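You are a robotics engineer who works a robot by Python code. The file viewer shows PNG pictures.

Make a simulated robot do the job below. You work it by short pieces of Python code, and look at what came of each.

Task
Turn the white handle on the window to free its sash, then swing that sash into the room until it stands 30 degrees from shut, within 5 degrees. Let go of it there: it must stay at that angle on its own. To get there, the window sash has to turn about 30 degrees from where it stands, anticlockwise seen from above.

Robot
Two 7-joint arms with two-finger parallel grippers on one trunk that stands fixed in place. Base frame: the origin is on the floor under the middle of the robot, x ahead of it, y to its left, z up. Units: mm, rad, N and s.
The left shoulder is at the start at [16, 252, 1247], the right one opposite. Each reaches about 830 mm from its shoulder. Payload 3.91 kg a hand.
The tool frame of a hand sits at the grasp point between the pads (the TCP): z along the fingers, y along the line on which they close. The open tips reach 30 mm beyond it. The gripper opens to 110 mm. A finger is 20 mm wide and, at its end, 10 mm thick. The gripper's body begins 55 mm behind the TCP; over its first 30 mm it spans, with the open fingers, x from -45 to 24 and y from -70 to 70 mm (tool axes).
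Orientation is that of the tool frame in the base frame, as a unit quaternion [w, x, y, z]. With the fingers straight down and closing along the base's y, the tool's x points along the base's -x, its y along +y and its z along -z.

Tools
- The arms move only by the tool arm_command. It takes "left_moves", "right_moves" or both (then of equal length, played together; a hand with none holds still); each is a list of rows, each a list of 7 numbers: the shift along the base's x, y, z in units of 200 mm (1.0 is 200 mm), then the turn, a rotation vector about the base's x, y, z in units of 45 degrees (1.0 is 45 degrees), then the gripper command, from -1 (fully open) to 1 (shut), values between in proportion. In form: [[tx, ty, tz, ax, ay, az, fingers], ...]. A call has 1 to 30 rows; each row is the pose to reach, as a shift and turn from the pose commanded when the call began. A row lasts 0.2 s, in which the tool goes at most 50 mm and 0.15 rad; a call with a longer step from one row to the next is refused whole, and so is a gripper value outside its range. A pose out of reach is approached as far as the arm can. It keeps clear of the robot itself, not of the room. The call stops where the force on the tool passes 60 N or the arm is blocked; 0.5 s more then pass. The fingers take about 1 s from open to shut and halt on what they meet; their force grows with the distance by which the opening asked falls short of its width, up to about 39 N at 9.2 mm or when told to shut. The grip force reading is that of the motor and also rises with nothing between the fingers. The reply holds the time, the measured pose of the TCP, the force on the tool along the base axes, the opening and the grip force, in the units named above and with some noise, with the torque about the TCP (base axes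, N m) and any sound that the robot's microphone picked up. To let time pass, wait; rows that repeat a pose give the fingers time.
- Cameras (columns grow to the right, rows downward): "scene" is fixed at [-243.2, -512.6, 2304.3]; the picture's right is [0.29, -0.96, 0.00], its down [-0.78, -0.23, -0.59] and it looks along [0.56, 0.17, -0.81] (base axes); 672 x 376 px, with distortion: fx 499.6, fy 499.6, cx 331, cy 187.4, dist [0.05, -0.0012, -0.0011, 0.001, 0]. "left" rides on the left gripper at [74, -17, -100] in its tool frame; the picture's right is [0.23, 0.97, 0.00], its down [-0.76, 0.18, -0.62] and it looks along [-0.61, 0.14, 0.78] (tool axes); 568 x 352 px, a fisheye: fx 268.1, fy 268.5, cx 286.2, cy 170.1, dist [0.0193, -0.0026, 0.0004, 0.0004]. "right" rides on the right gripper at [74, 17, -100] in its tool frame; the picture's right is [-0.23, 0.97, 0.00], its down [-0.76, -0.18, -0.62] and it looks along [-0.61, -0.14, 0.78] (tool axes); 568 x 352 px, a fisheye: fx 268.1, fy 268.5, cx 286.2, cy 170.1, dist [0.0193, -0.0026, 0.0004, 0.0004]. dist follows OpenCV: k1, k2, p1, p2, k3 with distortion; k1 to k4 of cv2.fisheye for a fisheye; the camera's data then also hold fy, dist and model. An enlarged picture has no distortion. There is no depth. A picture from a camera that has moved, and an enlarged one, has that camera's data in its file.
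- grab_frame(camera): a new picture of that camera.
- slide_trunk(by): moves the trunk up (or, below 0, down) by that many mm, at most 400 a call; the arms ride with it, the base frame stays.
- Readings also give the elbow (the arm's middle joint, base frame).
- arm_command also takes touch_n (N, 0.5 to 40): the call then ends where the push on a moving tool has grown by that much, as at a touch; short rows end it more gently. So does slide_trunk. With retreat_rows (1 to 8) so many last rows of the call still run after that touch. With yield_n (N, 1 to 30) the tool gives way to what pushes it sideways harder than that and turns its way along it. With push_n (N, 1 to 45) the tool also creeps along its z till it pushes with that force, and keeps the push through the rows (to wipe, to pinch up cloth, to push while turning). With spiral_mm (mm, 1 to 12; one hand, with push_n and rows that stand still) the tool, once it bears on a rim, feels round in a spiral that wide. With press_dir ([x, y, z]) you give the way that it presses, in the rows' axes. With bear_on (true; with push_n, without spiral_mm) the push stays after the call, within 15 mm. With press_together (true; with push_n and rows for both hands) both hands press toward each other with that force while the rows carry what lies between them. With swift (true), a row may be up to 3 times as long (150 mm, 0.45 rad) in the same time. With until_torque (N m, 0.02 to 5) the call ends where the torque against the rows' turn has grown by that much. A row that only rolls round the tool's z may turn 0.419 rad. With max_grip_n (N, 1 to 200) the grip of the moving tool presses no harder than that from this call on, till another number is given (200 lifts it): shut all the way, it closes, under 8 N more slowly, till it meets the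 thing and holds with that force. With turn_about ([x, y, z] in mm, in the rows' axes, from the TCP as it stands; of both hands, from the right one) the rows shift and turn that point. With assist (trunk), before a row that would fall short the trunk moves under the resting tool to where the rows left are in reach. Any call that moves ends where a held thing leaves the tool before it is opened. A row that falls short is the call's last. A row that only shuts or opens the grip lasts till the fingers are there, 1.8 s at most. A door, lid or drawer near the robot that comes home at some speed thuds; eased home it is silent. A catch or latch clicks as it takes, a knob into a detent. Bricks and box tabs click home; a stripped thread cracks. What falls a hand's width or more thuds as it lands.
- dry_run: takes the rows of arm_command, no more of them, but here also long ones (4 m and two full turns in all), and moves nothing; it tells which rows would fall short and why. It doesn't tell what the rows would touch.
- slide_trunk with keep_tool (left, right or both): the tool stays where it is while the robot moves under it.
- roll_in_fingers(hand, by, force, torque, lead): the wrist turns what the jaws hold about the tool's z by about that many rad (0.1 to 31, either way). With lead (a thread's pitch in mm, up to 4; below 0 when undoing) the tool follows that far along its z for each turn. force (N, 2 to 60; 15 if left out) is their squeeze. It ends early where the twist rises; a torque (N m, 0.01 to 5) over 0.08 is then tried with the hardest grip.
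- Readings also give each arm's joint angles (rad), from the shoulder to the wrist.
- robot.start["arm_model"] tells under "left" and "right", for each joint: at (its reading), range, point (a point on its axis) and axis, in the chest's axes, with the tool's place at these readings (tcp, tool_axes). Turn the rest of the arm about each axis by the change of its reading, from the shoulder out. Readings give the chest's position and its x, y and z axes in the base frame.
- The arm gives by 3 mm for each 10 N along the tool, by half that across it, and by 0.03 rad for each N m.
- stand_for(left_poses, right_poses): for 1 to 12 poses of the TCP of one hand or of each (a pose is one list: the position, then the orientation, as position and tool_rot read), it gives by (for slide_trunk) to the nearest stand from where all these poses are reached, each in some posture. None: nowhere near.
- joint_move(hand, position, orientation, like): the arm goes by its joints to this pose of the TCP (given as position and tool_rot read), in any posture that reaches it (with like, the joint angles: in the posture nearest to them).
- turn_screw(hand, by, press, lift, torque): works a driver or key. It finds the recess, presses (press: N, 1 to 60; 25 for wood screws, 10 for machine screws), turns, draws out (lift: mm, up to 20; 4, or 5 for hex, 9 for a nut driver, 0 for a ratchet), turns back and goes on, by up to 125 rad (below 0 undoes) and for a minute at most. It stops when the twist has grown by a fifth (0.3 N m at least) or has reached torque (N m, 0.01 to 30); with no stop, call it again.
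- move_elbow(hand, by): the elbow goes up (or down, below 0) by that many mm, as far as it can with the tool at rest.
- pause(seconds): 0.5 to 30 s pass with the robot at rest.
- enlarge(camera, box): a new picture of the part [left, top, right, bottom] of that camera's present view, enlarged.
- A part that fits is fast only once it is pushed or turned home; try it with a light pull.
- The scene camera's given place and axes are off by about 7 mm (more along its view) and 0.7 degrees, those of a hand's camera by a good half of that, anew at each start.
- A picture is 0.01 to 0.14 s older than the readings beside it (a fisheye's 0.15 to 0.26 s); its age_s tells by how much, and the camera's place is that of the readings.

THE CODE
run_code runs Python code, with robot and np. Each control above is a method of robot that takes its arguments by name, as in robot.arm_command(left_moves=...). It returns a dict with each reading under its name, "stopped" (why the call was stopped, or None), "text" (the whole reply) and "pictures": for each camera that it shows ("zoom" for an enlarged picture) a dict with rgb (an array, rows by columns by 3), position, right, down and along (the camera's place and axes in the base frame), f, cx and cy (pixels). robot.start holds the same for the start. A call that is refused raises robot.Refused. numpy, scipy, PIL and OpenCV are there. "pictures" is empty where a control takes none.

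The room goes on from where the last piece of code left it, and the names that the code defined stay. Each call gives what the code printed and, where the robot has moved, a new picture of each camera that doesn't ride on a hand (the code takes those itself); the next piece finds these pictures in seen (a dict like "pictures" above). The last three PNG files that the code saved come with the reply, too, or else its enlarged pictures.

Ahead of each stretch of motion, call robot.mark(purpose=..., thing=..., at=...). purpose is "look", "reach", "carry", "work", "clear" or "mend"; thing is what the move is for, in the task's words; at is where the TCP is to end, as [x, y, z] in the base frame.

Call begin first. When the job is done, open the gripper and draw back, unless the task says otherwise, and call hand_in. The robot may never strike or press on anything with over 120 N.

Request:
begin()

```text
The code runs in /workdir/runs/start0.
time_s: 0.0
left_position: [351.8, 250.8, 1447.1]
left_tool_rot: [0.0, 0.0, 1.0, -0.001]
left_contact_force: [0.3, -0.1, -0.9]
left_torque: [0.0, 0.02, -0.01]
left_finger_gap: 110.0
left_grip_force: 0.0
left_joint angles: [2.845, 0.672, -1.918, 1.47, -0.764, 2.011, -2.309]
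left_elbow: [155.3, 439.2, 1488.7]
right_position: [370.9, -252.3, 1448.3]
right_tool_rot: [0.0, 0.0, 1.0, 0.0]
right_contact_force: [0.1, -0.2, 1.1]
right_torque: [0.02, 0.01, -0.01]
right_finger_gap: 109.9
right_grip_force: 0.1
right_joint angles: [2.812, 0.641, -1.923, 1.405, -0.794, 2.011, -2.349]
right_elbow: [165.6, -427.8, 1488.3]
trunk travel left (down, up): [-499.0, 15.0]
chest position: [-3.1, -0.7, 1249.9]
chest axes: [[0.9822, 0.0, -0.1878], [0.0, 1.0, 0.0], [0.1878, 0.0, 0.9822]]
at 0 s; pictures: scene
```

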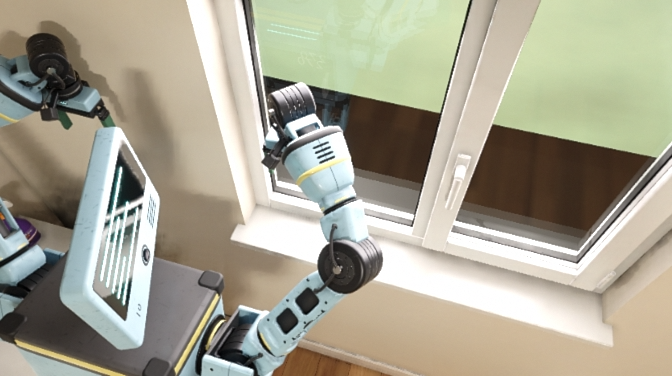

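```python
from PIL import Image
import cv2
print(robot.start.keys())
print(robot.start['arm_model'])
S0=robot.start['pictures']['scene']
print({k:v for k,v in S0.items() if k!='rgb'})
def save(p,name,s=1):
    im=Image.fromarray(np.asarray(p['rgb']).astype(np.uint8))
    if s!=1: im=im.resize((im.width*s,im.height*s),Image.LANCZOS)
    im.save(name)
z1=robot.enlarge(camera='scene',box=[400,130,520,250])['pictures']['zoom']
print({k:v for k,v in z1.items() if k!='rgb'}, z1['rgb'].shape)
save(z1,'z1.png')
R0=robot.grab_frame(camera='right')['pictures']['right']; save(R0,'r0.png',2)
L0=robot.grab_frame(camera='left')['pictures']['left']; save(L0,'l0.png',2)
print({k:v for k,v in R0.items() if k!='rgb'})
```

```text
dict_keys(['stopped', 'text', 'time_s', 'left_position', 'left_tool_rot', 'left_contact_force', 'left_torque', 'left_finger_gap', 'left_grip_force', 'left_joint angles', 'left_elbow', 'right_position', 'right_tool_rot', 'right_contact_force', 'right_torque', 'right_finger_gap', 'right_grip_force', 'right_joint angles', 'right_elbow', 'trunk travel left (down, up)', 'chest position', 'chest axes', 'pictures', 'arm_model'])
{'left': {'at': [2.84454, 0.6716, -1.91899, 1.47044, -0.76515, 2.00992, -2.30837], 'range': [[-1.15192, 2.96706], [-0.40143, 2.56563], [-2.56563, 2.56563], [0.03491, 2.51327], [-2.86234, 2.86234], [-2.00713, 2.00713], [-3.00197, 3.00197]], 'point': [[20.0, 182.0, 0.0], [20.0, 252.0, 0.0], [42.9, 314.1, 74.7], [111.2, 437.0, 262.9], [167.5, 391.9, 336.2], [275.6, 252.0, 447.3], [286.0, 252.0, 393.3]], 'axis': [[0.0, -1.0, 0.0], [-0.9562, 0.0, 0.2928], [-0.2292, -0.6222, -0.7485], [0.8367, 0.2671, -0.4782], [-0.5179, 0.6698, -0.5321], [0.7269, 0.6725, 0.1391], [-0.188, 0.0001, 0.9822]], 'slides': [False, False, False, False, False, False, False],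 'tcp': [311.4, 252.0, 260.7], 'tool_axes': [[-0.9822, 0.0, -0.188], [0.0, 1.0, -0.0001], [0.188, -0.0001, -0.9822]]}, 'right': {'at': [2.8119, 0.64123, -1.92248, 1.40534, -0.79343, 2.00992, -2.34834], 'range': [[-1.15192, 2.96706], [-0.40143, 2.56563], [-2.56563, 2.56563], [0.03491, 2.51327], [-2.86234, 2.86234], [-2.00713, 2.00713], [-3.00197, 3.00197]], 'point': [[20.0, -182.0, 0.0], [20.0, -252.0, 0.0], [45.9, -311.7, 75.7], [121.6, -428.5, 264.9], [180.2, -386.7, 338.3], [293.7, -252.2, 450.8], [304.1, -252.1, 396.8]], 'axis': [[0.0, -1.0, 0.0], [0.9462, 0.0, -0.3237], [0.2594, -0.5982, 0.7582], [-0.8215, 0.2761, 0.4989], [0.5436, 0.6435, 0.5389], [-0.699, 0.7025, -0.1338], [0.1894, 0.0015, -0.9819]], 'slides': [False, False, False, False, False, False, False], 'tcp': [329.7, -251.9, 264.3], 'tool_axes': [[-0.9819, 0.0013, -0.1894], [0.001, 1.0, 0.0017], [0.1894, 0.0015, -0.9819]]}}
{'position': array([-243.2, -512.6, 2304.3]), 'right': array([ 0.2868, -0.958 ,  0.    ]), 'down': array([-0.7761, -0.2324, -0.5863]), 'along': array([ 0.5616,  0.1682, -0.8101]), 'f': 499.6, 'cx': 331.0, 'cy': 187.4, 'fy': 499.6, 'dist': array([ 0.05  , -0.0012, -0.0011,  0.001 ,  0.    ]), 'model': 'radial', 'age_s': 0.027}
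{'position': array([-243.2, -512.6, 2304.3]), 'right': array([ 0.2868, -0.958 ,  0.    ]), 'down': array([-0.7761, -0.2324, -0.5863]), 'along': array([ 0.5616,  0.1682, -0.8101]), 'f': 1574.7, 'cx': -68.1, 'cy': 180.5, 'age_s': 0.027} (378, 672, 3)
{'position': array([ 296.3, -234. , 1547.6]), 'right': array([0.2299, 0.9732, 0.0013]), 'down': array([ 0.7602, -0.1804,  0.6241]), 'along': array([ 0.6076, -0.1426, -0.7813]), 'f': 268.1, 'cx': 286.2, 'cy': 170.1, 'fy': 268.5, 'dist': array([ 0.0193, -0.0026,  0.0004,  0.0004]), 'model': 'fisheye', 'age_s': 0.223}
at 0 s; pictures: z1.png, r0.png, l0.png
```

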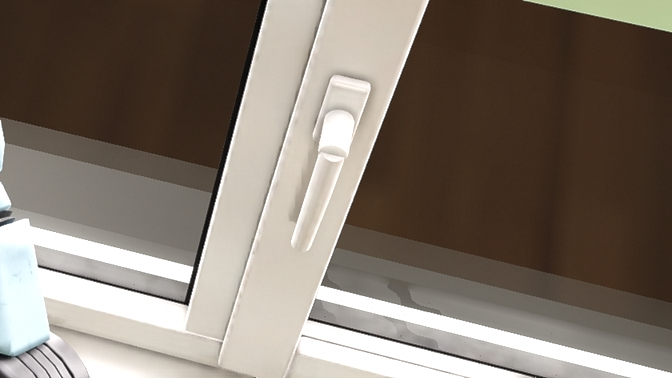

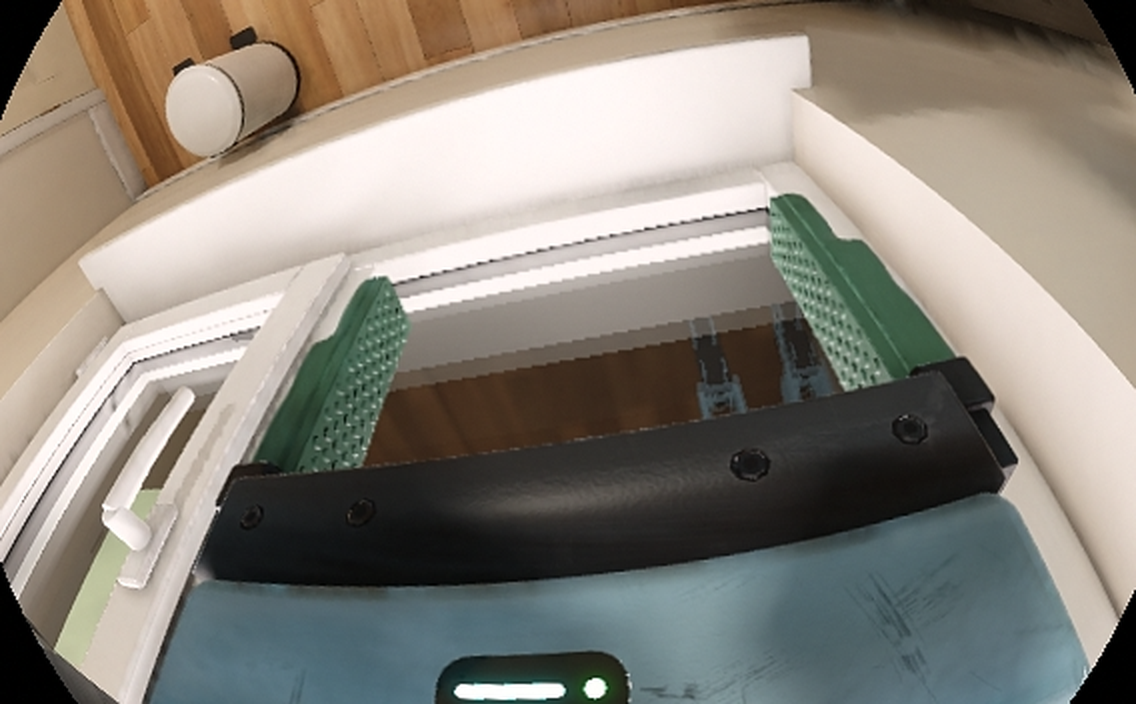

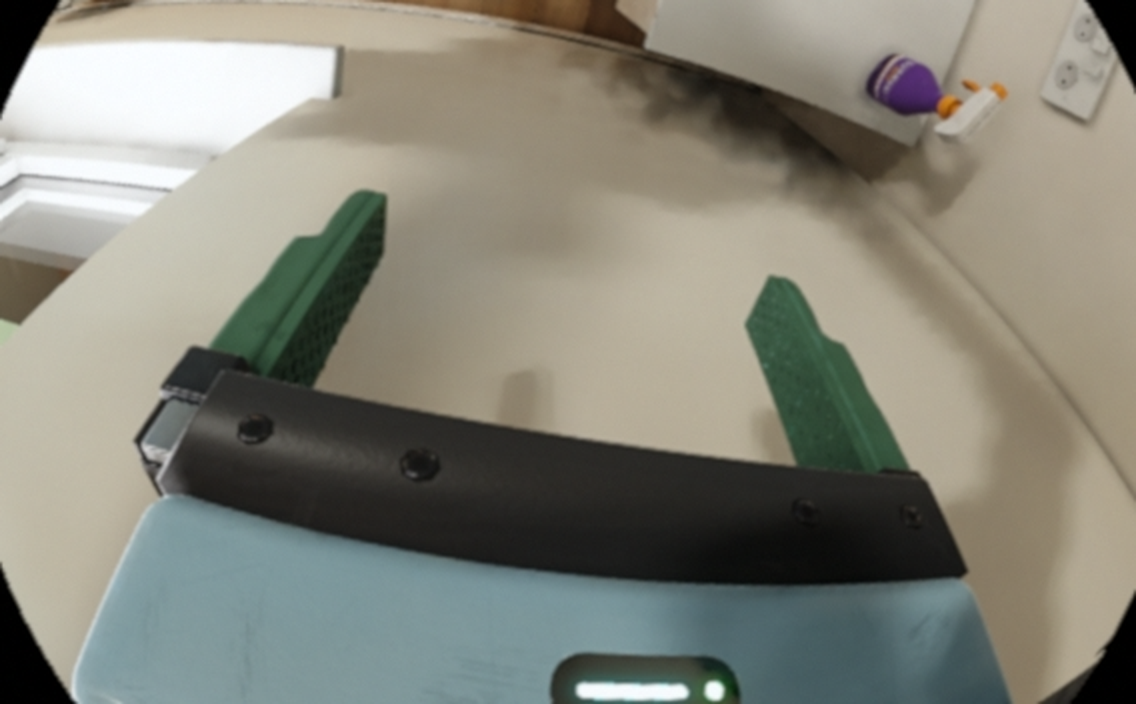

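```python
def ray(p,u,v):
    f=p['f']; fy=p.get('fy',f)
    K=np.array([[f,0,p['cx']],[0,fy,p['cy']],[0,0,1.]])
    m=p.get('model')
    pt=np.array([[[u,v]]],float)
    if m=='fisheye':
        x,y=(u-p['cx'])/f,(v-p['cy'])/fy
        td=np.hypot(x,y); k=p['dist']; t=td
        for i in range(30):
            t=td/(1+k[0]*t**2+k[1]*t**4+k[2]*t**6+k[3]*t**8)
        d=np.array([x/td*np.sin(t),y/td*np.sin(t),np.cos(t)])
    elif m=='radial':
        x,y=cv2.undistortPoints(pt,K,np.array(p['dist']))[0,0]; d=np.array([x,y,1])
    else:
        d=np.array([(u-p['cx'])/f,(v-p['cy'])/fy,1])
    w=d[0]*np.array(p['right'])+d[1]*np.array(p['down'])+d[2]*np.array(p['along'])
    return np.array(p['position'],float),w/np.linalg.norm(w)
def proj(p,X):
    d=np.array(X,float)-p['position']
    c=np.array([d@p['right'],d@p['down'],d@p['along']])
    f=p['f']; fy=p.get('fy',f); m=p.get('model')
    if m=='fisheye':
        r=np.hypot(c[0],c[1]); t=np.arctan2(r,c[2]);k=p['dist']
        td=t*(1+k[0]*t**2+k[1]*t**4+k[2]*t**6+k[3]*t**8)
        return np.array([p['cx']+f*td*c[0]/r,p['cy']+fy*td*c[1]/r])
    if m=='radial':
        K=np.array([[f,0,p['cx']],[0,fy,p['cy']],[0,0,1.]])
        return cv2.projectPoints(c[None],np.zeros(3),np.zeros(3),K,np.array(p['dist']))[0][0,0]
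    return np.array([p['cx']+f*c[0]/c[2],p['cy']+fy*c[1]/c[2]])
def tri(*rs):
    A=np.zeros((3,3));b=np.zeros(3)
    for o,d in rs:
        M=np.eye(3)-np.outer(d,d);A+=M;b+=M@o
    X=np.linalg.solve(A,b)
    return X.round(1),[round(float(np.linalg.norm(np.cross(X-o,d))),1) for o,d in rs]
def hit(r,ax,val):
    o,d=r; return o+d*(val-o[ax])/d[ax]
zr1=robot.enlarge(camera='right',box=[20,170,140,310])['pictures']['zoom']; save(zr1,'zr1.png',2)
print({k:v for k,v in zr1.items() if k!='rgb'}, zr1['rgb'].shape)
z2=robot.enlarge(camera='scene',box=[540,220,672,360])['pictures']['zoom']; save(z2,'z2.png',2)
z3=robot.enlarge(camera='scene',box=[425,145,495,215])['pictures']['zoom']; save(z3,'z3.png',2)
```

```text
{'position': array([ 296.3, -234. , 1547.6]), 'right': array([0.2299, 0.9732, 0.0013]), 'down': array([ 0.7602, -0.1804,  0.6241]), 'along': array([ 0.6076, -0.1426, -0.7813]), 'f': 502.8, 'cx': 870.8, 'cy': 55.4, 'age_s': 0.223} (568, 568, 3)
at 0 s; pictures: zr1.png, z2.png, z3.png
```

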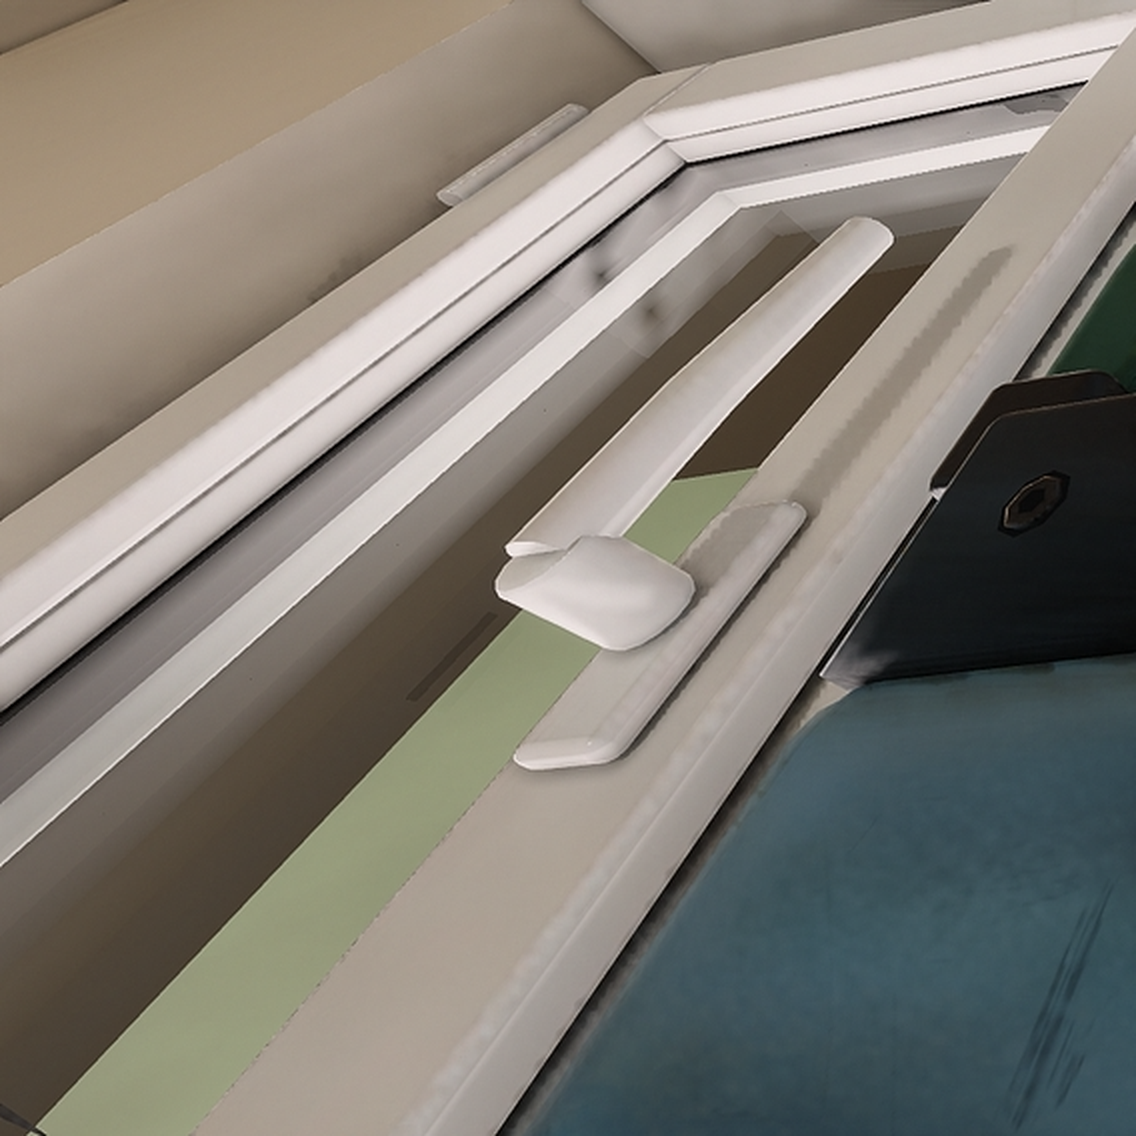

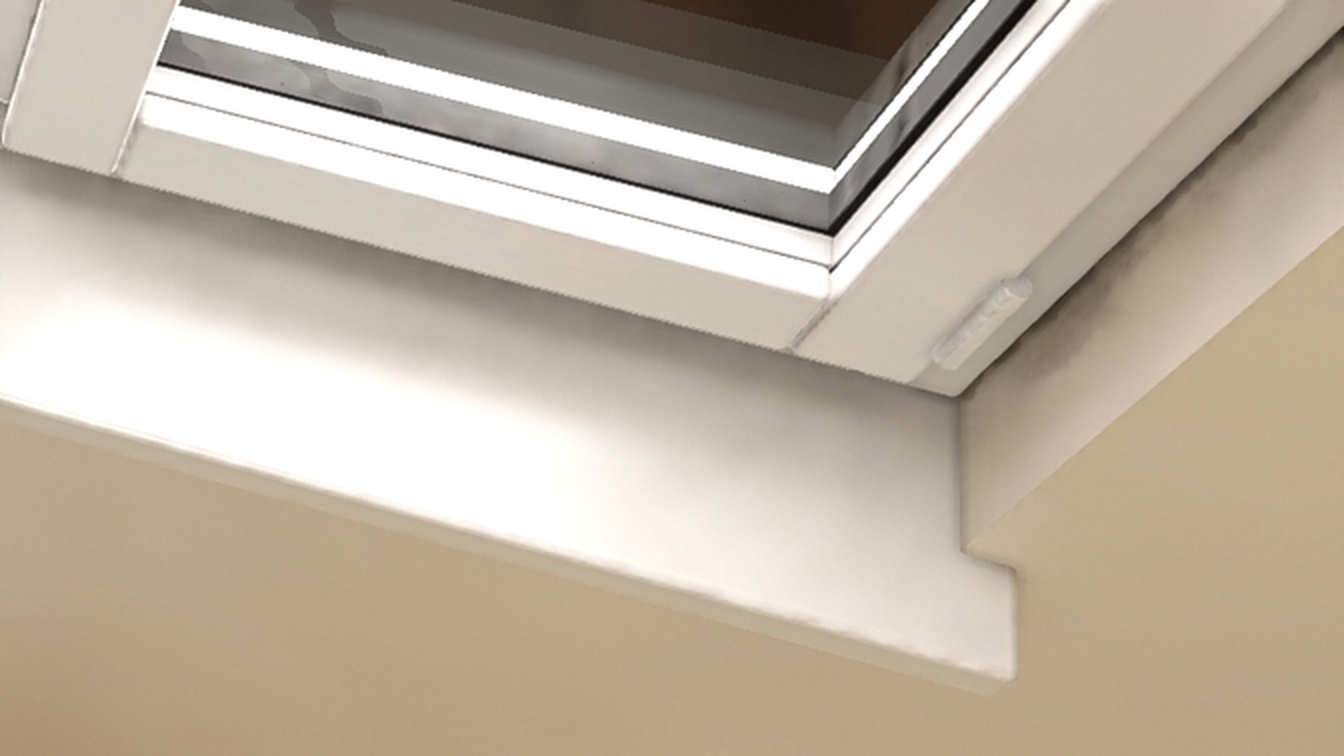

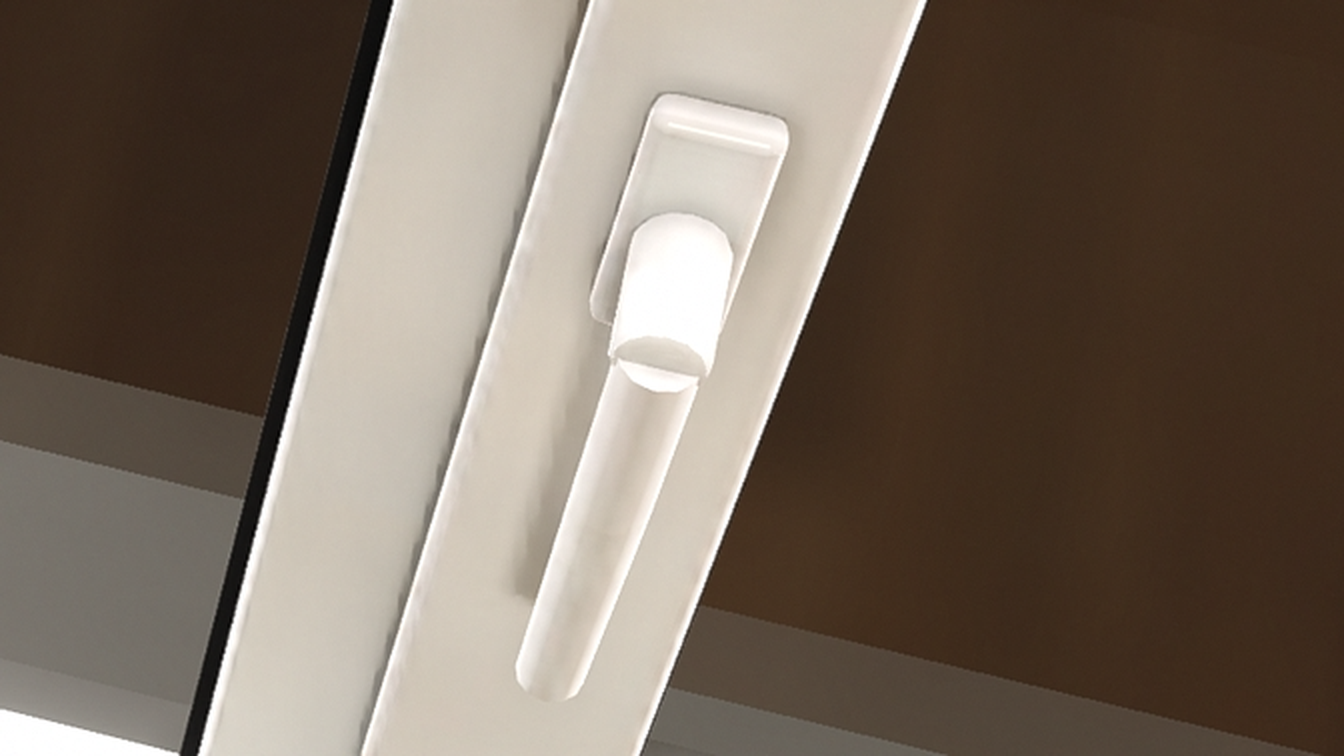

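```python
def r2(p,u,v,s=2): return ray(p,(u+.5)/s-.5,(v+.5)/s-.5)
print('neck end',tri(r2(z3,660,364),r2(zr1,535,560)))
print('lever tip',tri(r2(z3,548,675),r2(zr1,870,232)))
print('plate top left',tri(r2(z3,660,95),r2(zr1,612,762)))
print('plate top right front',tri(r2(z3,780,152),r2(zr1,518,755)))
print('plate bot left',tri(r2(z3,592,310),r2(zr1,805,512)))
print('hinge top',tri(r2(z2,1016,289),r2(zr1,452,198)))
print('hinge bot',tri(r2(z2,945,358),r2(zr1,578,108)))
print('glass corner',tri(r2(z2,833,235),r2(zr1,687,163)))
print('rail joint',tri(r2(z2,792,351),r2(zr1,712,64)))
print('sill R corner',tri(r2(z2,1015,677),r2(R0,79,262)))
print('sill R wall',tri(r2(z2,963,551),r2(R0,103,290)))
print('sill L corner',tri(ray(S0,231,238),r2(R0,808,36),r2(L0,337,47)))
print('sill L wall',tri(ray(S0,245,225),r2(R0,793,90),r2(L0,310,99)))
print('sash BL',tri(r2(z2,3,148),r2(R0,346,255)))
```

```text
neck end (array([ 471. , -592.2, 1419. ]), [2.3, 2.3])
lever tip (array([ 475.1, -591.3, 1298.2]), [2.2, 2.2])
plate top left (array([ 513.2, -579.7, 1452. ]), [2.2, 2.2])
plate top right front (array([ 507.4, -605.2, 1450. ]), [1.8, 1.8])
plate bot left (array([ 511.5, -579.3, 1383.8]), [1.0, 1.0])
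hinge top (array([  510.4, -1027.4,  1136.9]), [1.0, 1.0])
hinge bot (array([  510.1, -1027.1,  1058.5]), [2.4, 2.4])
glass corner (array([ 550.6, -965.2, 1080.9]), [1.9, 1.9])
rail joint (array([ 515.7, -968.2, 1021.3]), [1.3, 1.3])
sill R corner (array([  394.3, -1092.7,   975.4]), [1.8, 1.8])
sill R wall (array([  454.4, -1068.6,   979.1]), [0.4, 0.4])
sill L corner (array([395.2,  -1.2, 981.7]), [8.5, 1.6, 8.8])
sill L wall (array([452.5, -26.3, 986. ]), [4.3, 1.0, 4.6])
sash BL (array([ 518.5, -562.1, 1020.1]), [0.3, 0.3])
at 0 s; pictures: none, as the robot has not moved
```

```python
from scipy.spatial.transform import Rotation as Rot, Slerp
def q2R(q): return Rot.from_quat([q[1],q[2],q[3],q[0]])
def R2q(R):
    q=R.as_quat(); return [q[3],q[0],q[1],q[2]]
def rv(ax,deg): return Rot.from_rotvec(np.array(ax,float)*np.radians(deg))
cur_p=np.array(robot.start['right_position']); cur_R=q2R(robot.start['right_tool_rot'])
def rows_for(poses,p0=None,R0_=None):
    p0=cur_p if p0 is None else p0; R0_=cur_R if R0_ is None else R0_
    return [[*((np.array(p)-p0)/200).tolist(),*((R*R0_.inv()).as_rotvec()/(np.pi/4)).tolist(),float(g)] for p,R,g in poses]
Rdown=q2R([0,0,1,0])
piv=np.array([472,-592,1418.]); hinge=np.array([510,-1027,1418.])
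def plan(pitch,rad=80):
    Rg=rv([0,1,0],-(90-pitch))*Rdown
    pg=piv+[0,0,-rad]
    pre=pg-90*Rg.apply([0,0,1])
    P=[]
    sl=Slerp([0,1],Rot.concatenate([cur_R,Rg]))
    for t in np.linspace(0,1,7)[1:]: P.append((cur_p+(pre-cur_p)*t,sl(t),0))
    P.append((pg,Rg,0))
    for a in np.linspace(0,-90,7)[1:]:
        r=rv([1,0,0],a);P.append((piv+r.apply(pg-piv),r*Rg,0))
    p1,R1,_=P[-1]
    for a in np.linspace(0,34,7)[1:]:
        r=rv([0,0,1],a);P.append((hinge+r.apply(p1-hinge),r*R1,0))
    p2,R2,_=P[-1]
    P.append((p2-50*R2.apply([0,0,1]),R2,0))
    P.append((p2-100*R2.apply([0,0,1]),R2,0))
    return P
for pitch in (0,15,25,35):
    P=plan(pitch)
    r=robot.dry_run(right_moves=rows_for(P))
    print(pitch,len(P),r['text'])
```

```text
0 21 right hand would fall short: row 6, 8, 20, 21 (row 6: joint 7 at its end (1 is at the shoulder); short by 16.0 mm and 0.07 rad; no clear posture reaches the last pose from here; it does with the tool turned by [0.0, 0.0, -0.524] rad about the base axes; with assist the robot looks for a place from which the rows are in reach)
15 21 right hand would fall short: row 6, 8, 9, 10, 11, 12, 13 (row 6: joint 7 at its end (1 is at the shoulder); short by 11.0 mm and 0.035 rad; another posture of the arm reaches the last pose; with assist the robot looks for a place from which the rows are in reach)
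25 21 right hand would fall short: row 6, 7, 8, 9, 10, 11, 12, 13, 14, 15, 16, 17, 18, 19, 20, 21 (row 6: joint 7 at its end (1 is at the shoulder); short by 11.0 mm and 0.035 rad; another posture of the arm reaches the last pose; with assist the robot looks for a place from which the rows are in reach)
35 21 right hand would fall short: row 6, 7, 8, 9, 10, 11, 12, 13, 14, 15, 16, 17, 18, 19, 20, 21 (row 6: joint 7 at its end (1 is at the shoulder); short by 17.0 mm and 0.035 rad; another posture of the arm reaches the last pose; with assist the robot looks for a place from which the rows are in reach)
at 0 s; pictures: scene
```

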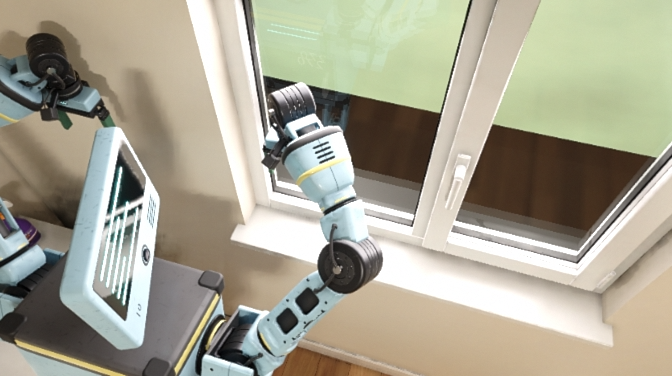

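```python
from scipy.optimize import least_squares
AM=robot.start['arm_model']['right']
q_at=np.array(AM['at']); rng=np.array(AM['range']); pts=np.array(AM['point']); axs=np.array(AM['axis']); axs/=np.linalg.norm(axs,axis=1)[:,None]
Cp=np.array(robot.start['chest position']); CA=np.array(robot.start['chest axes']).T
TA=np.array(AM['tool_axes']).T
def fk(q,Cp=Cp,CA=CA,all_=False):
    R=np.eye(3);t=np.zeros(3);J=[]
    for i in range(7):
        J.append(Cp+CA@(R@pts[i]+t))
        Ri=Rot.from_rotvec(axs[i]*(q[i]-q_at[i])).as_matrix()
        t=t+R@(pts[i]-Ri@pts[i]);R=R@Ri
    p=Cp+CA@(R@np.array(AM['tcp'])+t);Rt=CA@R@TA
    return (p,Rt,np.array(J)) if all_ else (p,Rt)
print(fk(q_at,all_=True))
def ik(p,R,q0,w=0.5,Cp=Cp):
    Rm=R.as_matrix()
    def f(q):
        pp,RR=fk(q,Cp)
        return np.r_[pp-p,300*Rot.from_matrix(RR@Rm.T).as_rotvec(),w*(q-q0)]
    s=least_squares(f,np.clip(q0,rng[:,0]+1e-3,rng[:,1]-1e-3),bounds=(rng[:,0],rng[:,1]),max_nfev=60)
    return s.x,np.linalg.norm(s.fun[:6])
np.set_printoptions(precision=2,suppress=True,linewidth=160)
rs=np.random.RandomState(0)
for flip in (0,180):
  for pitch in (20,):
    Rg=rv([0,1,0],-(90-pitch))*Rdown*rv([0,0,1],flip); pg=piv+[0,0,-80]
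    print('flip',flip)
    for k in range(12):
        q,e=ik(pg,Rg,rs.uniform(rng[:,0],rng[:,1]),w=0.1)
        if e<2: print(q,fk(q,all_=True)[2][3])
```

```text
(array([ 370.36688, -252.6    , 1447.5778 ]), array([[-0.9999915 ,  0.00130146,  0.00162786],
       [ 0.0013    ,  1.        ,  0.0015    ],
       [-0.00162786,  0.00148194, -0.9999915 ]]), array([[  16.544  , -182.7    , 1246.144  ],
       [  16.544  , -252.7    , 1246.144  ],
       [  56.19944, -312.4    , 1315.63252],
       [ 166.08374, -429.2    , 1487.2483 ],
       [ 237.42518, -387.4    , 1548.3367 ],
       [ 370.03238, -252.9    , 1637.5189 ],
       [ 370.10606, -252.8    , 1582.52698]]))
flip 0
[ 0.82  1.83 -0.36  1.71  1.74 -0.59  0.09] [  -4.11 -577.36 1322.42]
[ 0.5   2.14 -0.4   1.71 -0.71  0.27  2.79] [ -10.13 -538.49 1417.2 ]
[ 0.73  1.2   0.35  1.71  1.22 -1.27  0.01] [  98.76 -566.19 1164.85]
[ 2.1   0.02  1.41  1.71 -0.7  -1.8  -1.55] [ 327.94 -288.03 1362.01]
[ 0.24  2.49 -0.57  1.71 -2.1  -0.36 -1.8 ] [  29.21 -467.16 1502.06]
[ 0.96  0.92  0.43  1.71  0.98 -1.55 -0.14] [ 169.75 -525.2  1128.17]
[2.97 0.24 2.21 1.71 1.69 0.94 1.14] [ 146.13 -355.87 1536.33]
[ 0.46  2.2  -0.42  1.71 -0.43  0.23  2.57] [  -7.08 -528.71 1432.98]
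flip 180
[ 1.12  1.7  -0.54  1.71 -1.54  0.74  0.11] [   8.96 -584.63 1283.74]
[ 1.39  0.41  0.76  1.71 -2.81  1.96 -0.66] [ 301.76 -403.3  1158.89]
[ 2.26  0.    1.56  1.71  2.28  1.67 -1.67] [ 307.73 -283.69 1407.06]
[ 0.5   2.15 -0.4   1.71  2.46 -0.26  2.78] [  -9.86 -537.47 1418.93]
[ 0.55  2.09 -0.38  1.71 -0.92  0.32 -0.18] [ -11.93 -547.88 1400.1 ]
[-0.69  1.51  1.41  1.71 -1.65  0.88  0.1 ] [  26.65 -586.67 1248.06]
[ 0.34  1.43  0.5   1.71 -1.74  1.01  0.08] [  47.48 -584.1  1216.83]
[ 2.29  0.    1.58  1.71  2.26  1.65 -1.69] [ 304.21 -283.69 1413.28]
at 0 s; pictures: none, as the robot has not moved
```

```python
def rows_for(poses,p0=None,R0_=None):
    p0=cur_p if p0 is None else p0; R0_=cur_R if R0_ is None else R0_
    out=[];last=np.zeros(3)
    for p,R,g in poses:
        v=(R*R0_.inv()).as_rotvec(); n=np.linalg.norm(v)
        if n>1e-6:
            v2=v*(n-2*np.pi)/n
            if np.linalg.norm(v2-last)<np.linalg.norm(v-last): v=v2
        last=v
        out.append([*((np.array(p)-p0)/200).tolist(),*(v/(np.pi/4)).tolist(),float(g)])
    return out
def plan(pitch,rad=80,n=12):
    Rg=rv([0,1,0],-(90-pitch))*Rdown*rv([0,0,1],180)
    pg=piv+[0,0,-rad]
    pre=pg-90*Rg.apply([0,0,1])
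    P=[]
    for t in np.linspace(0,1,n+1)[1:]: P.append((cur_p+(pre-cur_p)*t,rv([0,1,0],-(90-pitch)*t)*Rdown*rv([0,0,1],180*t),0))
    P.append((pg,Rg,0))
    for a in np.linspace(0,-90,7)[1:]:
        r=rv([1,0,0],a);P.append((piv+r.apply(pg-piv),r*Rg,0))
    p1,R1,_=P[-1]
    for a in np.linspace(0,33,7)[1:]:
        r=rv([0,0,1],a);P.append((hinge+r.apply(p1-hinge),r*R1,0))
    p2,R2,_=P[-1]
    P.append((p2-50*R2.apply([0,0,1]),R2,0))
    P.append((p2-110*R2.apply([0,0,1]),R2,0))
    return P
for pitch in (0,10,20,25,30):
    P=plan(pitch)
    try:
        r=robot.dry_run(right_moves=rows_for(P)); print(pitch,len(P),r['text'])
    except robot.Refused as e: print(pitch,e)
q=q_at.copy()
for p,R,g in plan(20):
    q,e=ik(p,R,q); J=fk(q,all_=True)[2]; print(p,q,round(e,1),J[3],J[5])
```

```text
0 27 right hand would fall short: row 26, 27 (row 26: the arm is stretched; short by 23.0 mm and 0.0 rad; no clear posture reaches the last pose from here; it does with the tool turned by [0.0, 0.0, -0.524] rad about the base axes; with assist the robot looks for a place from which the rows are in reach)
10 27 every row is in reach
20 27 every row is in reach
25 27 every row is in reach
30 27 every row is in reach
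[ 372.28 -280.61 1441.67] [ 2.87  0.73 -1.98  1.49 -0.86  1.94 -2.14] 0.0 [ 145.16 -452.78 1480.82] [ 352.95 -280.62 1630.63]
[ 373.65 -308.92 1435.05] [ 2.93  0.81 -2.03  1.57 -0.94  1.86 -1.92] 0.0 [ 124.53 -476.21 1469.81] [ 335.22 -308.91 1621.06]
[ 375.03 -337.23 1428.42] [ 2.97  0.91 -2.04  1.65 -1.03  1.81 -1.69] 0.0 [ 108.97 -499.92 1451.04] [ 317.9  -337.22 1609.57]
[ 376.41 -365.53 1421.79] [ 2.97  1.02 -2.    1.71 -1.14  1.78 -1.45] 0.0 [  98.08 -522.82 1425.12] [ 301.17 -365.52 1596.2 ]
[ 377.79 -393.84 1415.17] [ 2.97  1.13 -1.97  1.77 -1.25  1.75 -1.22] 0.0 [  86.64 -542.34 1397.27] [ 285.22 -393.82 1581.03]
[ 379.16 -422.15 1408.54] [ 2.97  1.24 -1.95  1.82 -1.34  1.71 -1.01] 0.0 [  74.78 -558.36 1367.92] [ 270.23 -422.13 1564.14]
[ 380.54 -450.46 1401.91] [ 2.97  1.34 -1.93  1.86 -1.43  1.66 -0.81] 0.0 [  62.71 -570.74 1337.6 ] [ 256.36 -450.44 1545.64]
[ 381.92 -478.77 1395.29] [ 2.97  1.45 -1.92  1.88 -1.51  1.6  -0.62] 0.0 [  50.67 -579.47 1306.98] [ 243.78 -478.75 1525.66]
[ 383.3  -507.07 1388.66] [ 2.97  1.55 -1.91  1.9  -1.58  1.52 -0.43] 0.0 [  38.97 -584.66 1276.87] [ 232.63 -507.07 1504.32]
[ 384.67 -535.38 1382.03] [ 2.97  1.64 -1.91  1.9  -1.63  1.43 -0.26] 0.0 [  27.96 -586.63 1248.16] [ 223.03 -535.39 1481.78]
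[ 386.05 -563.69 1375.41] [ 2.97  1.72 -1.91  1.88 -1.66  1.34 -0.09] 0.0 [  17.99 -585.94 1221.77] [ 215.11 -563.71 1458.21]
[ 387.43 -592.   1368.78] [ 2.97  1.8  -1.92  1.85 -1.67  1.22  0.07] 0.0 [   9.37 -583.35 1198.52] [ 208.96 -592.02 1433.78]
[ 472. -592. 1338.] [ 2.84  1.64 -2.1   1.71 -1.67  0.91  0.1 ] 0.0 [  30.89 -586.49 1240.98] [ 293.53 -592.02 1403.  ]
[ 472.   -612.71 1340.73] [ 2.83  1.64 -2.09  1.7  -1.77  0.91 -0.09] 0.0 [  31.01 -586.49 1241.48] [ 293.53 -595.91 1403.52]
[ 472.   -632.   1348.72] [ 2.83  1.64 -2.08  1.68 -1.87  0.89 -0.28] 0.0 [  31.43 -586.48 1242.55] [ 293.52 -599.52 1405.02]
[ 472.   -648.57 1361.43] [ 2.83  1.63 -2.08  1.67 -1.97  0.86 -0.47] 0.0 [  32.11 -586.47 1244.11] [ 293.52 -602.63 1407.4 ]
[ 472.   -661.28 1378.  ] [ 2.82  1.63 -2.07  1.66 -2.06  0.81 -0.66] 0.0 [  33.   -586.43 1246.05] [ 293.52 -605.01 1410.51]
[ 472.   -669.27 1397.29] [ 2.82  1.62 -2.06  1.65 -2.14  0.75 -0.85] 0.0 [  34.03 -586.37 1248.24] [ 293.52 -606.51 1414.13]
[ 472. -672. 1418.] [ 2.82  1.61 -2.06  1.64 -2.21  0.68 -1.05] 0.0 [  35.1  -586.29 1250.53] [ 293.52 -607.02 1418.01]
[ 438.15 -677.28 1418.  ] [ 2.86  1.71 -1.98  1.65 -1.96  0.72 -1.34] 0.0 [  18.61 -586.06 1223.52] [ 254.26 -629.7  1418.  ]
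[ 404.96 -685.77 1418.  ] [ 2.92  1.78 -1.92  1.63 -1.73  0.8  -1.61] 0.0 [   8.46 -583.88 1202.57] [ 217.36 -656.04 1418.  ]
[ 372.74 -697.41 1418.  ] [ 2.97  1.83 -1.85  1.57 -1.53  0.92 -1.84] 0.0 [   3.97 -581.72 1189.26] [ 183.15 -685.8  1417.99]
[ 341.78 -712.08 1418.  ] [ 2.97  1.84 -1.77  1.47 -1.36  1.05 -2.02] 0.0 [   0.4  -581.16 1186.96] [ 151.96 -718.69 1417.99]
[ 312.37 -729.66 1418.  ] [ 2.97  1.82 -1.69  1.33 -1.23  1.21 -2.17] 0.0 [   0.54 -582.28 1193.56] [ 124.05 -754.43 1417.99]
[ 284.78 -749.97 1418.  ] [ 2.97  1.77 -1.63  1.13 -1.14  1.38 -2.31] 0.0 [   4.87 -584.73 1210.56] [  99.7  -792.67 1417.98]
[ 236.07 -761.22 1418.  ] [ 2.97  1.79 -1.47  1.09 -1.21  1.53 -2.3 ] 0.0 [  -1.25 -584.14 1207.68] [  50.99 -803.92 1417.98]
[ 177.6  -774.71 1418.  ] [ 2.97  1.77 -1.26  1.   -1.32  1.73 -2.32] 0.0 [  -5.02 -584.71 1215.26] [  -7.48 -817.42 1417.98]
at 0 s; pictures: scene
```

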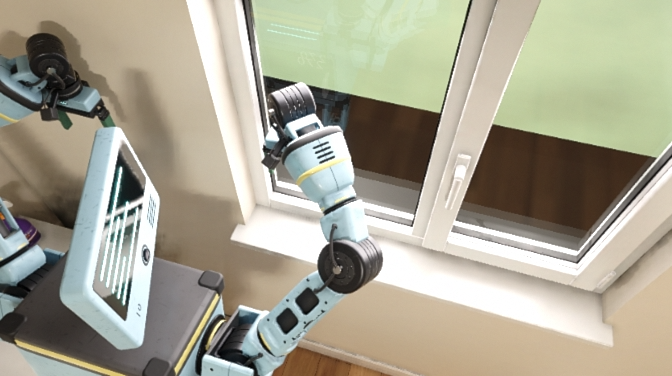

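```python
zbase=robot.enlarge(camera='scene',box=[380,120,672,340])['pictures']['zoom']
pitch=15
Rg=rv([0,1,0],-(90-pitch))*Rdown*rv([0,0,1],180)
pg=piv+[0,0,-80]
pre=pg-75*Rg.apply([0,0,1])
def ease(n,k=3):
    w=np.minimum(np.minimum(np.arange(1,n+1),np.arange(n,0,-1))/(k+1),1); return np.cumsum(w)/w.sum()
P=[(cur_p+(pre-cur_p)*t,rv([0,1,0],-(90-pitch)*t)*Rdown*rv([0,0,1],180*t),-1+t) for t in ease(27)]
rows=rows_for(P)
d=robot.dry_run(right_moves=rows); print(d['text'])
def show(r):
    print('\n'.join(l for l in r['text'].split('\n') if not l.startswith('left_')))
if 'every row' in d['text']:
    robot.mark(purpose='reach',thing='white handle on the window',at=pre.tolist())
    r=robot.arm_command(right_moves=rows); show(r)
    cur_p,cur_R=pre.copy(),Rg
    R1=robot.grab_frame(camera='right')['pictures']['right']; save(R1,'r1.png',2)
    print(proj(R1,piv)*2,proj(R1,[475,-591.3,1298])*2)
```

```text
every row is in reach
time_s: 6.1
right_position: [398.8, -591.2, 1355.9]
right_tool_rot: [0.0, 0.793, 0.0, 0.609]
right_contact_force: [0.0, -0.4, -1.1]
right_torque: [0.01, 0.01, 0.02]
right_finger_gap: 54.2
right_grip_force: 0.1
right_joint angles: [2.573, 1.824, -1.681, 1.892, -1.646, 0.974, 0.084]
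right_elbow: [-19.0, -582.0, 1206.0]
right joints allow a turn about the tool's z of: [2.793, -2.967]
trunk travel left (down, up): [-499.0, 15.0]
chest position: [-3.4, -0.7, 1250.3]
chest axes: [[0.9826, 0.0, -0.1857], [0.0, 1.0, 0.0], [0.1857, 0.0, 0.9826]]
[509.65 -31.64] [594.3  261.38]
at 6 s; pictures: scene, r1.png
```

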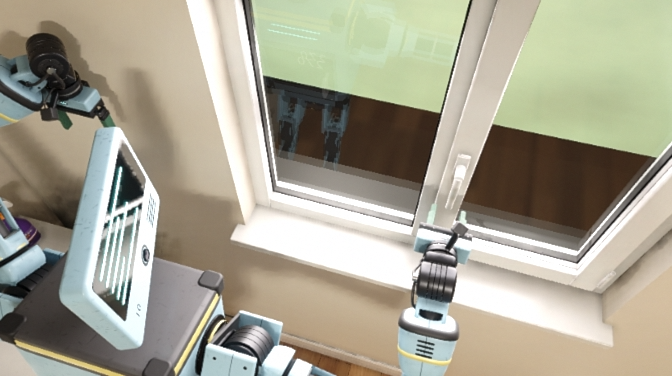

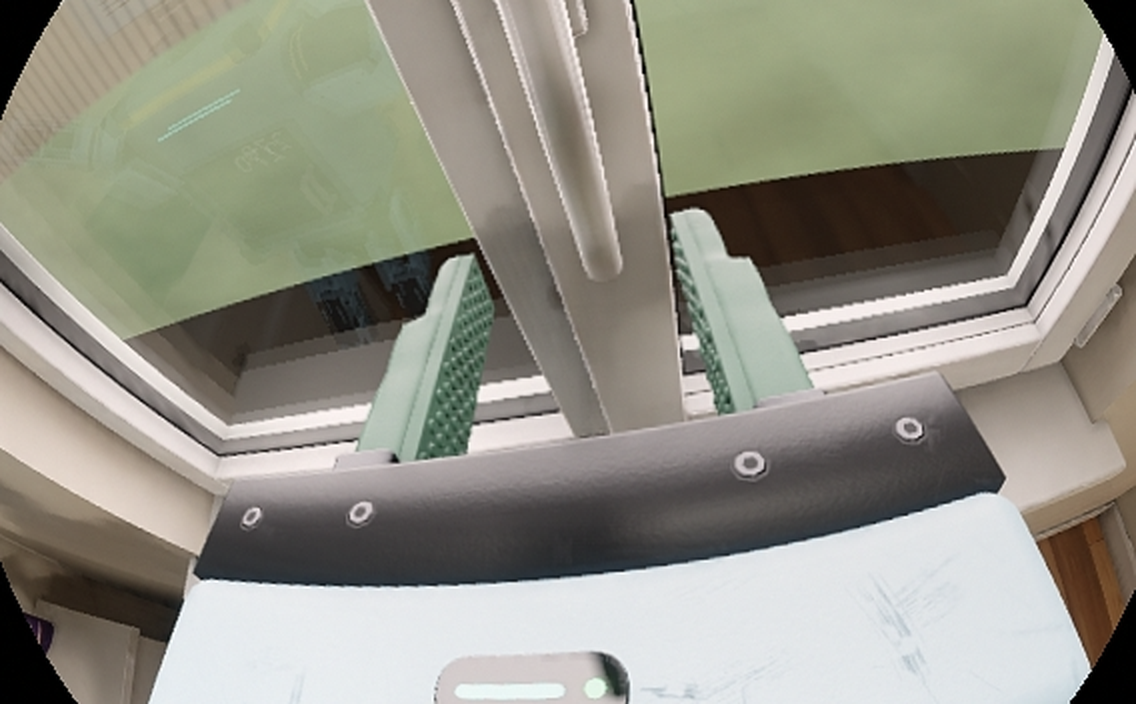

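```python
zr2=robot.enlarge(camera='right',box=[200,0,380,170])['pictures']['zoom']; save(zr2,'zr2.png',2)
zr3=robot.enlarge(camera='right',box=[480,110,568,200])['pictures']['zoom']; save(zr3,'zr3.png',2)
print({k:v for k,v in zr2.items() if k!='rgb'})
for X in ([475,-591.3,1298],[472,-592,1338],[507,-605,1384]): print(proj(zr2,X)*2)
pm=np.array(r['right_position']);Rm=q2R(r['right_tool_rot'])
for s in (-1,1): print('tip',proj(zr2,pm+Rm.apply([10,s*27.1,30]))*2)
for X in ([510.4,-1027.4,1136.9],[510.1,-1027.1,1058.5],[550.6,-965.2,1080.9]): print(proj(zr3,X)*2)
```

```text
{'position': array([ 320.7, -607.4, 1452.1]), 'right': array([-0.06, -0.97, -0.22]), 'down': array([-0.8 ,  0.18, -0.57]), 'along': array([ 0.6 ,  0.14, -0.79]), 'f': 705.0, 'cx': 270.7, 'cy': 553.1, 'age_s': 0.213}
[599.4  897.73]
[548.74 699.94]
[553.   174.87]
tip [270.67 857.71]
tip [793.12 744.98]
[893.57 490.51]
[607.54 690.7 ]
[298.43 570.91]
at 6 s; pictures: zr2.png, zr3.png
```

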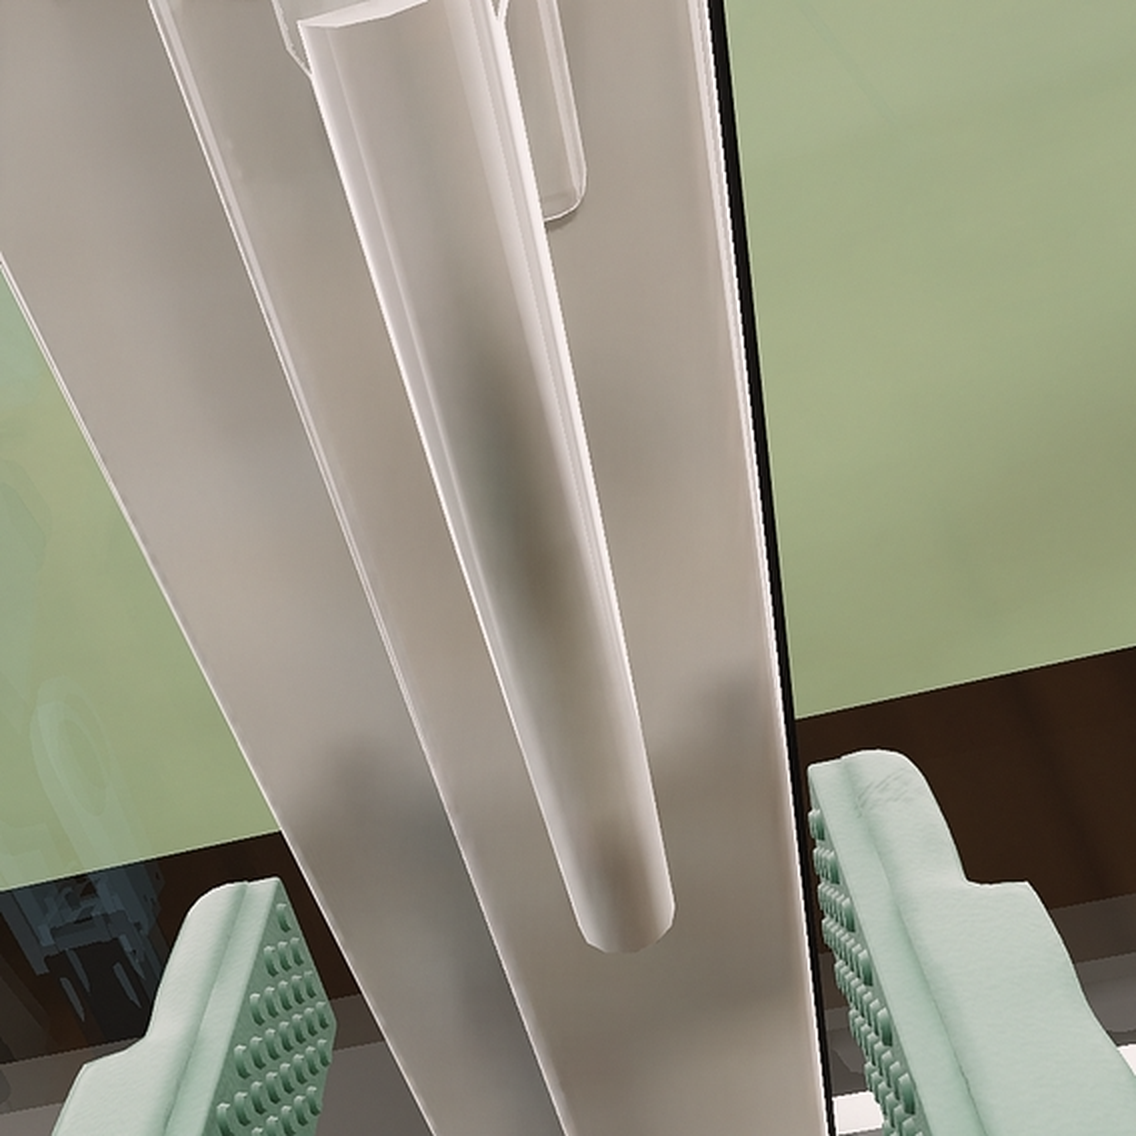

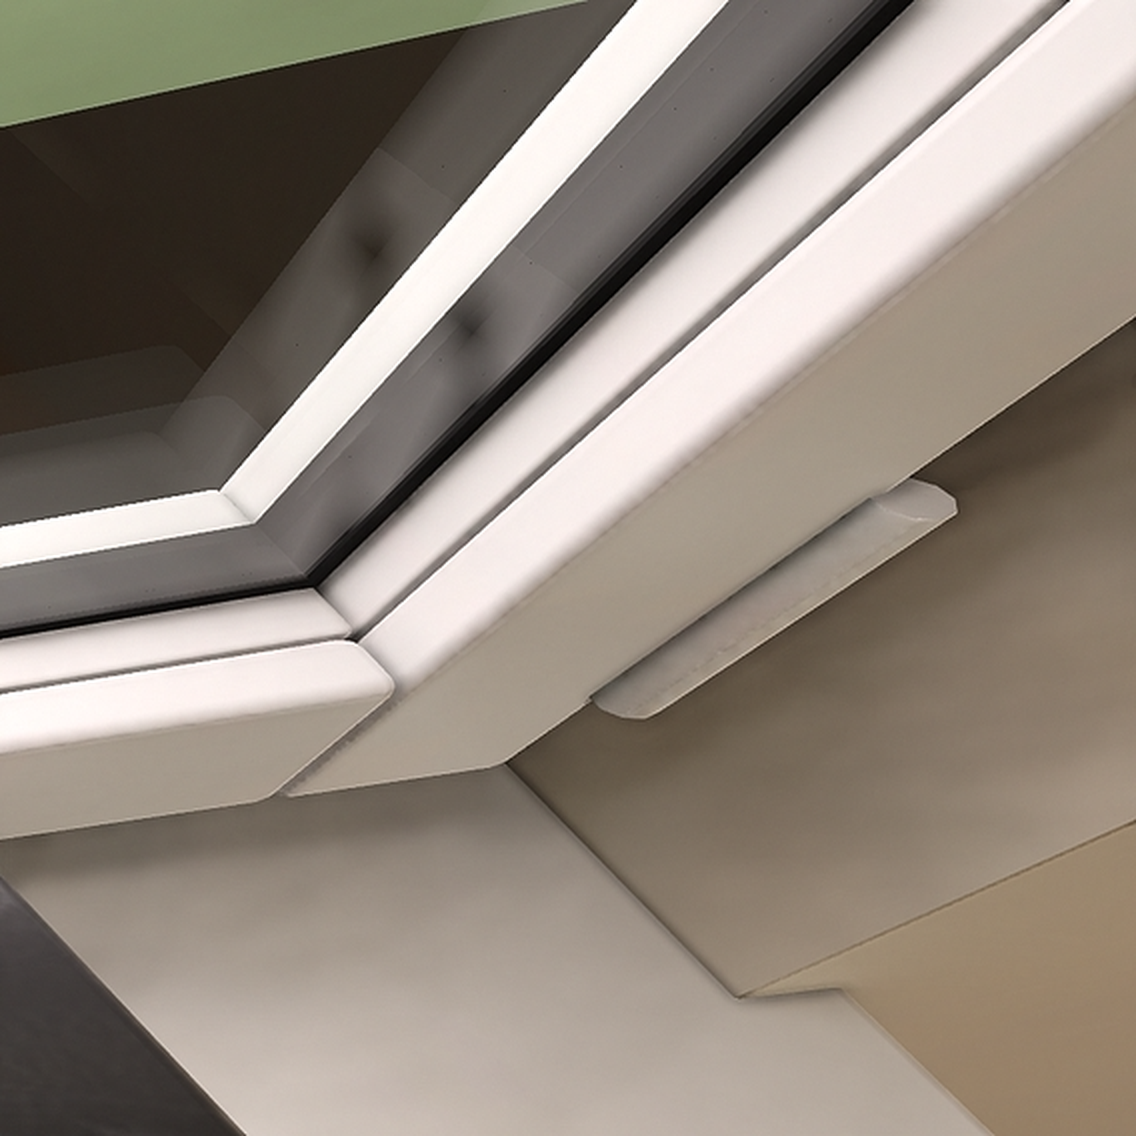

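```python
z4=robot.enlarge(camera='scene',box=[405,185,495,255])['pictures']['zoom']; save(z4,'z4.png',2)
for s in (-1,1): print('tip',proj(z4,pm+Rm.apply([10,s*27.1,30]))*2)
```

```text
tip [544.56 235.52]
tip [802.6  297.55]
at 6 s; pictures: z4.png
```

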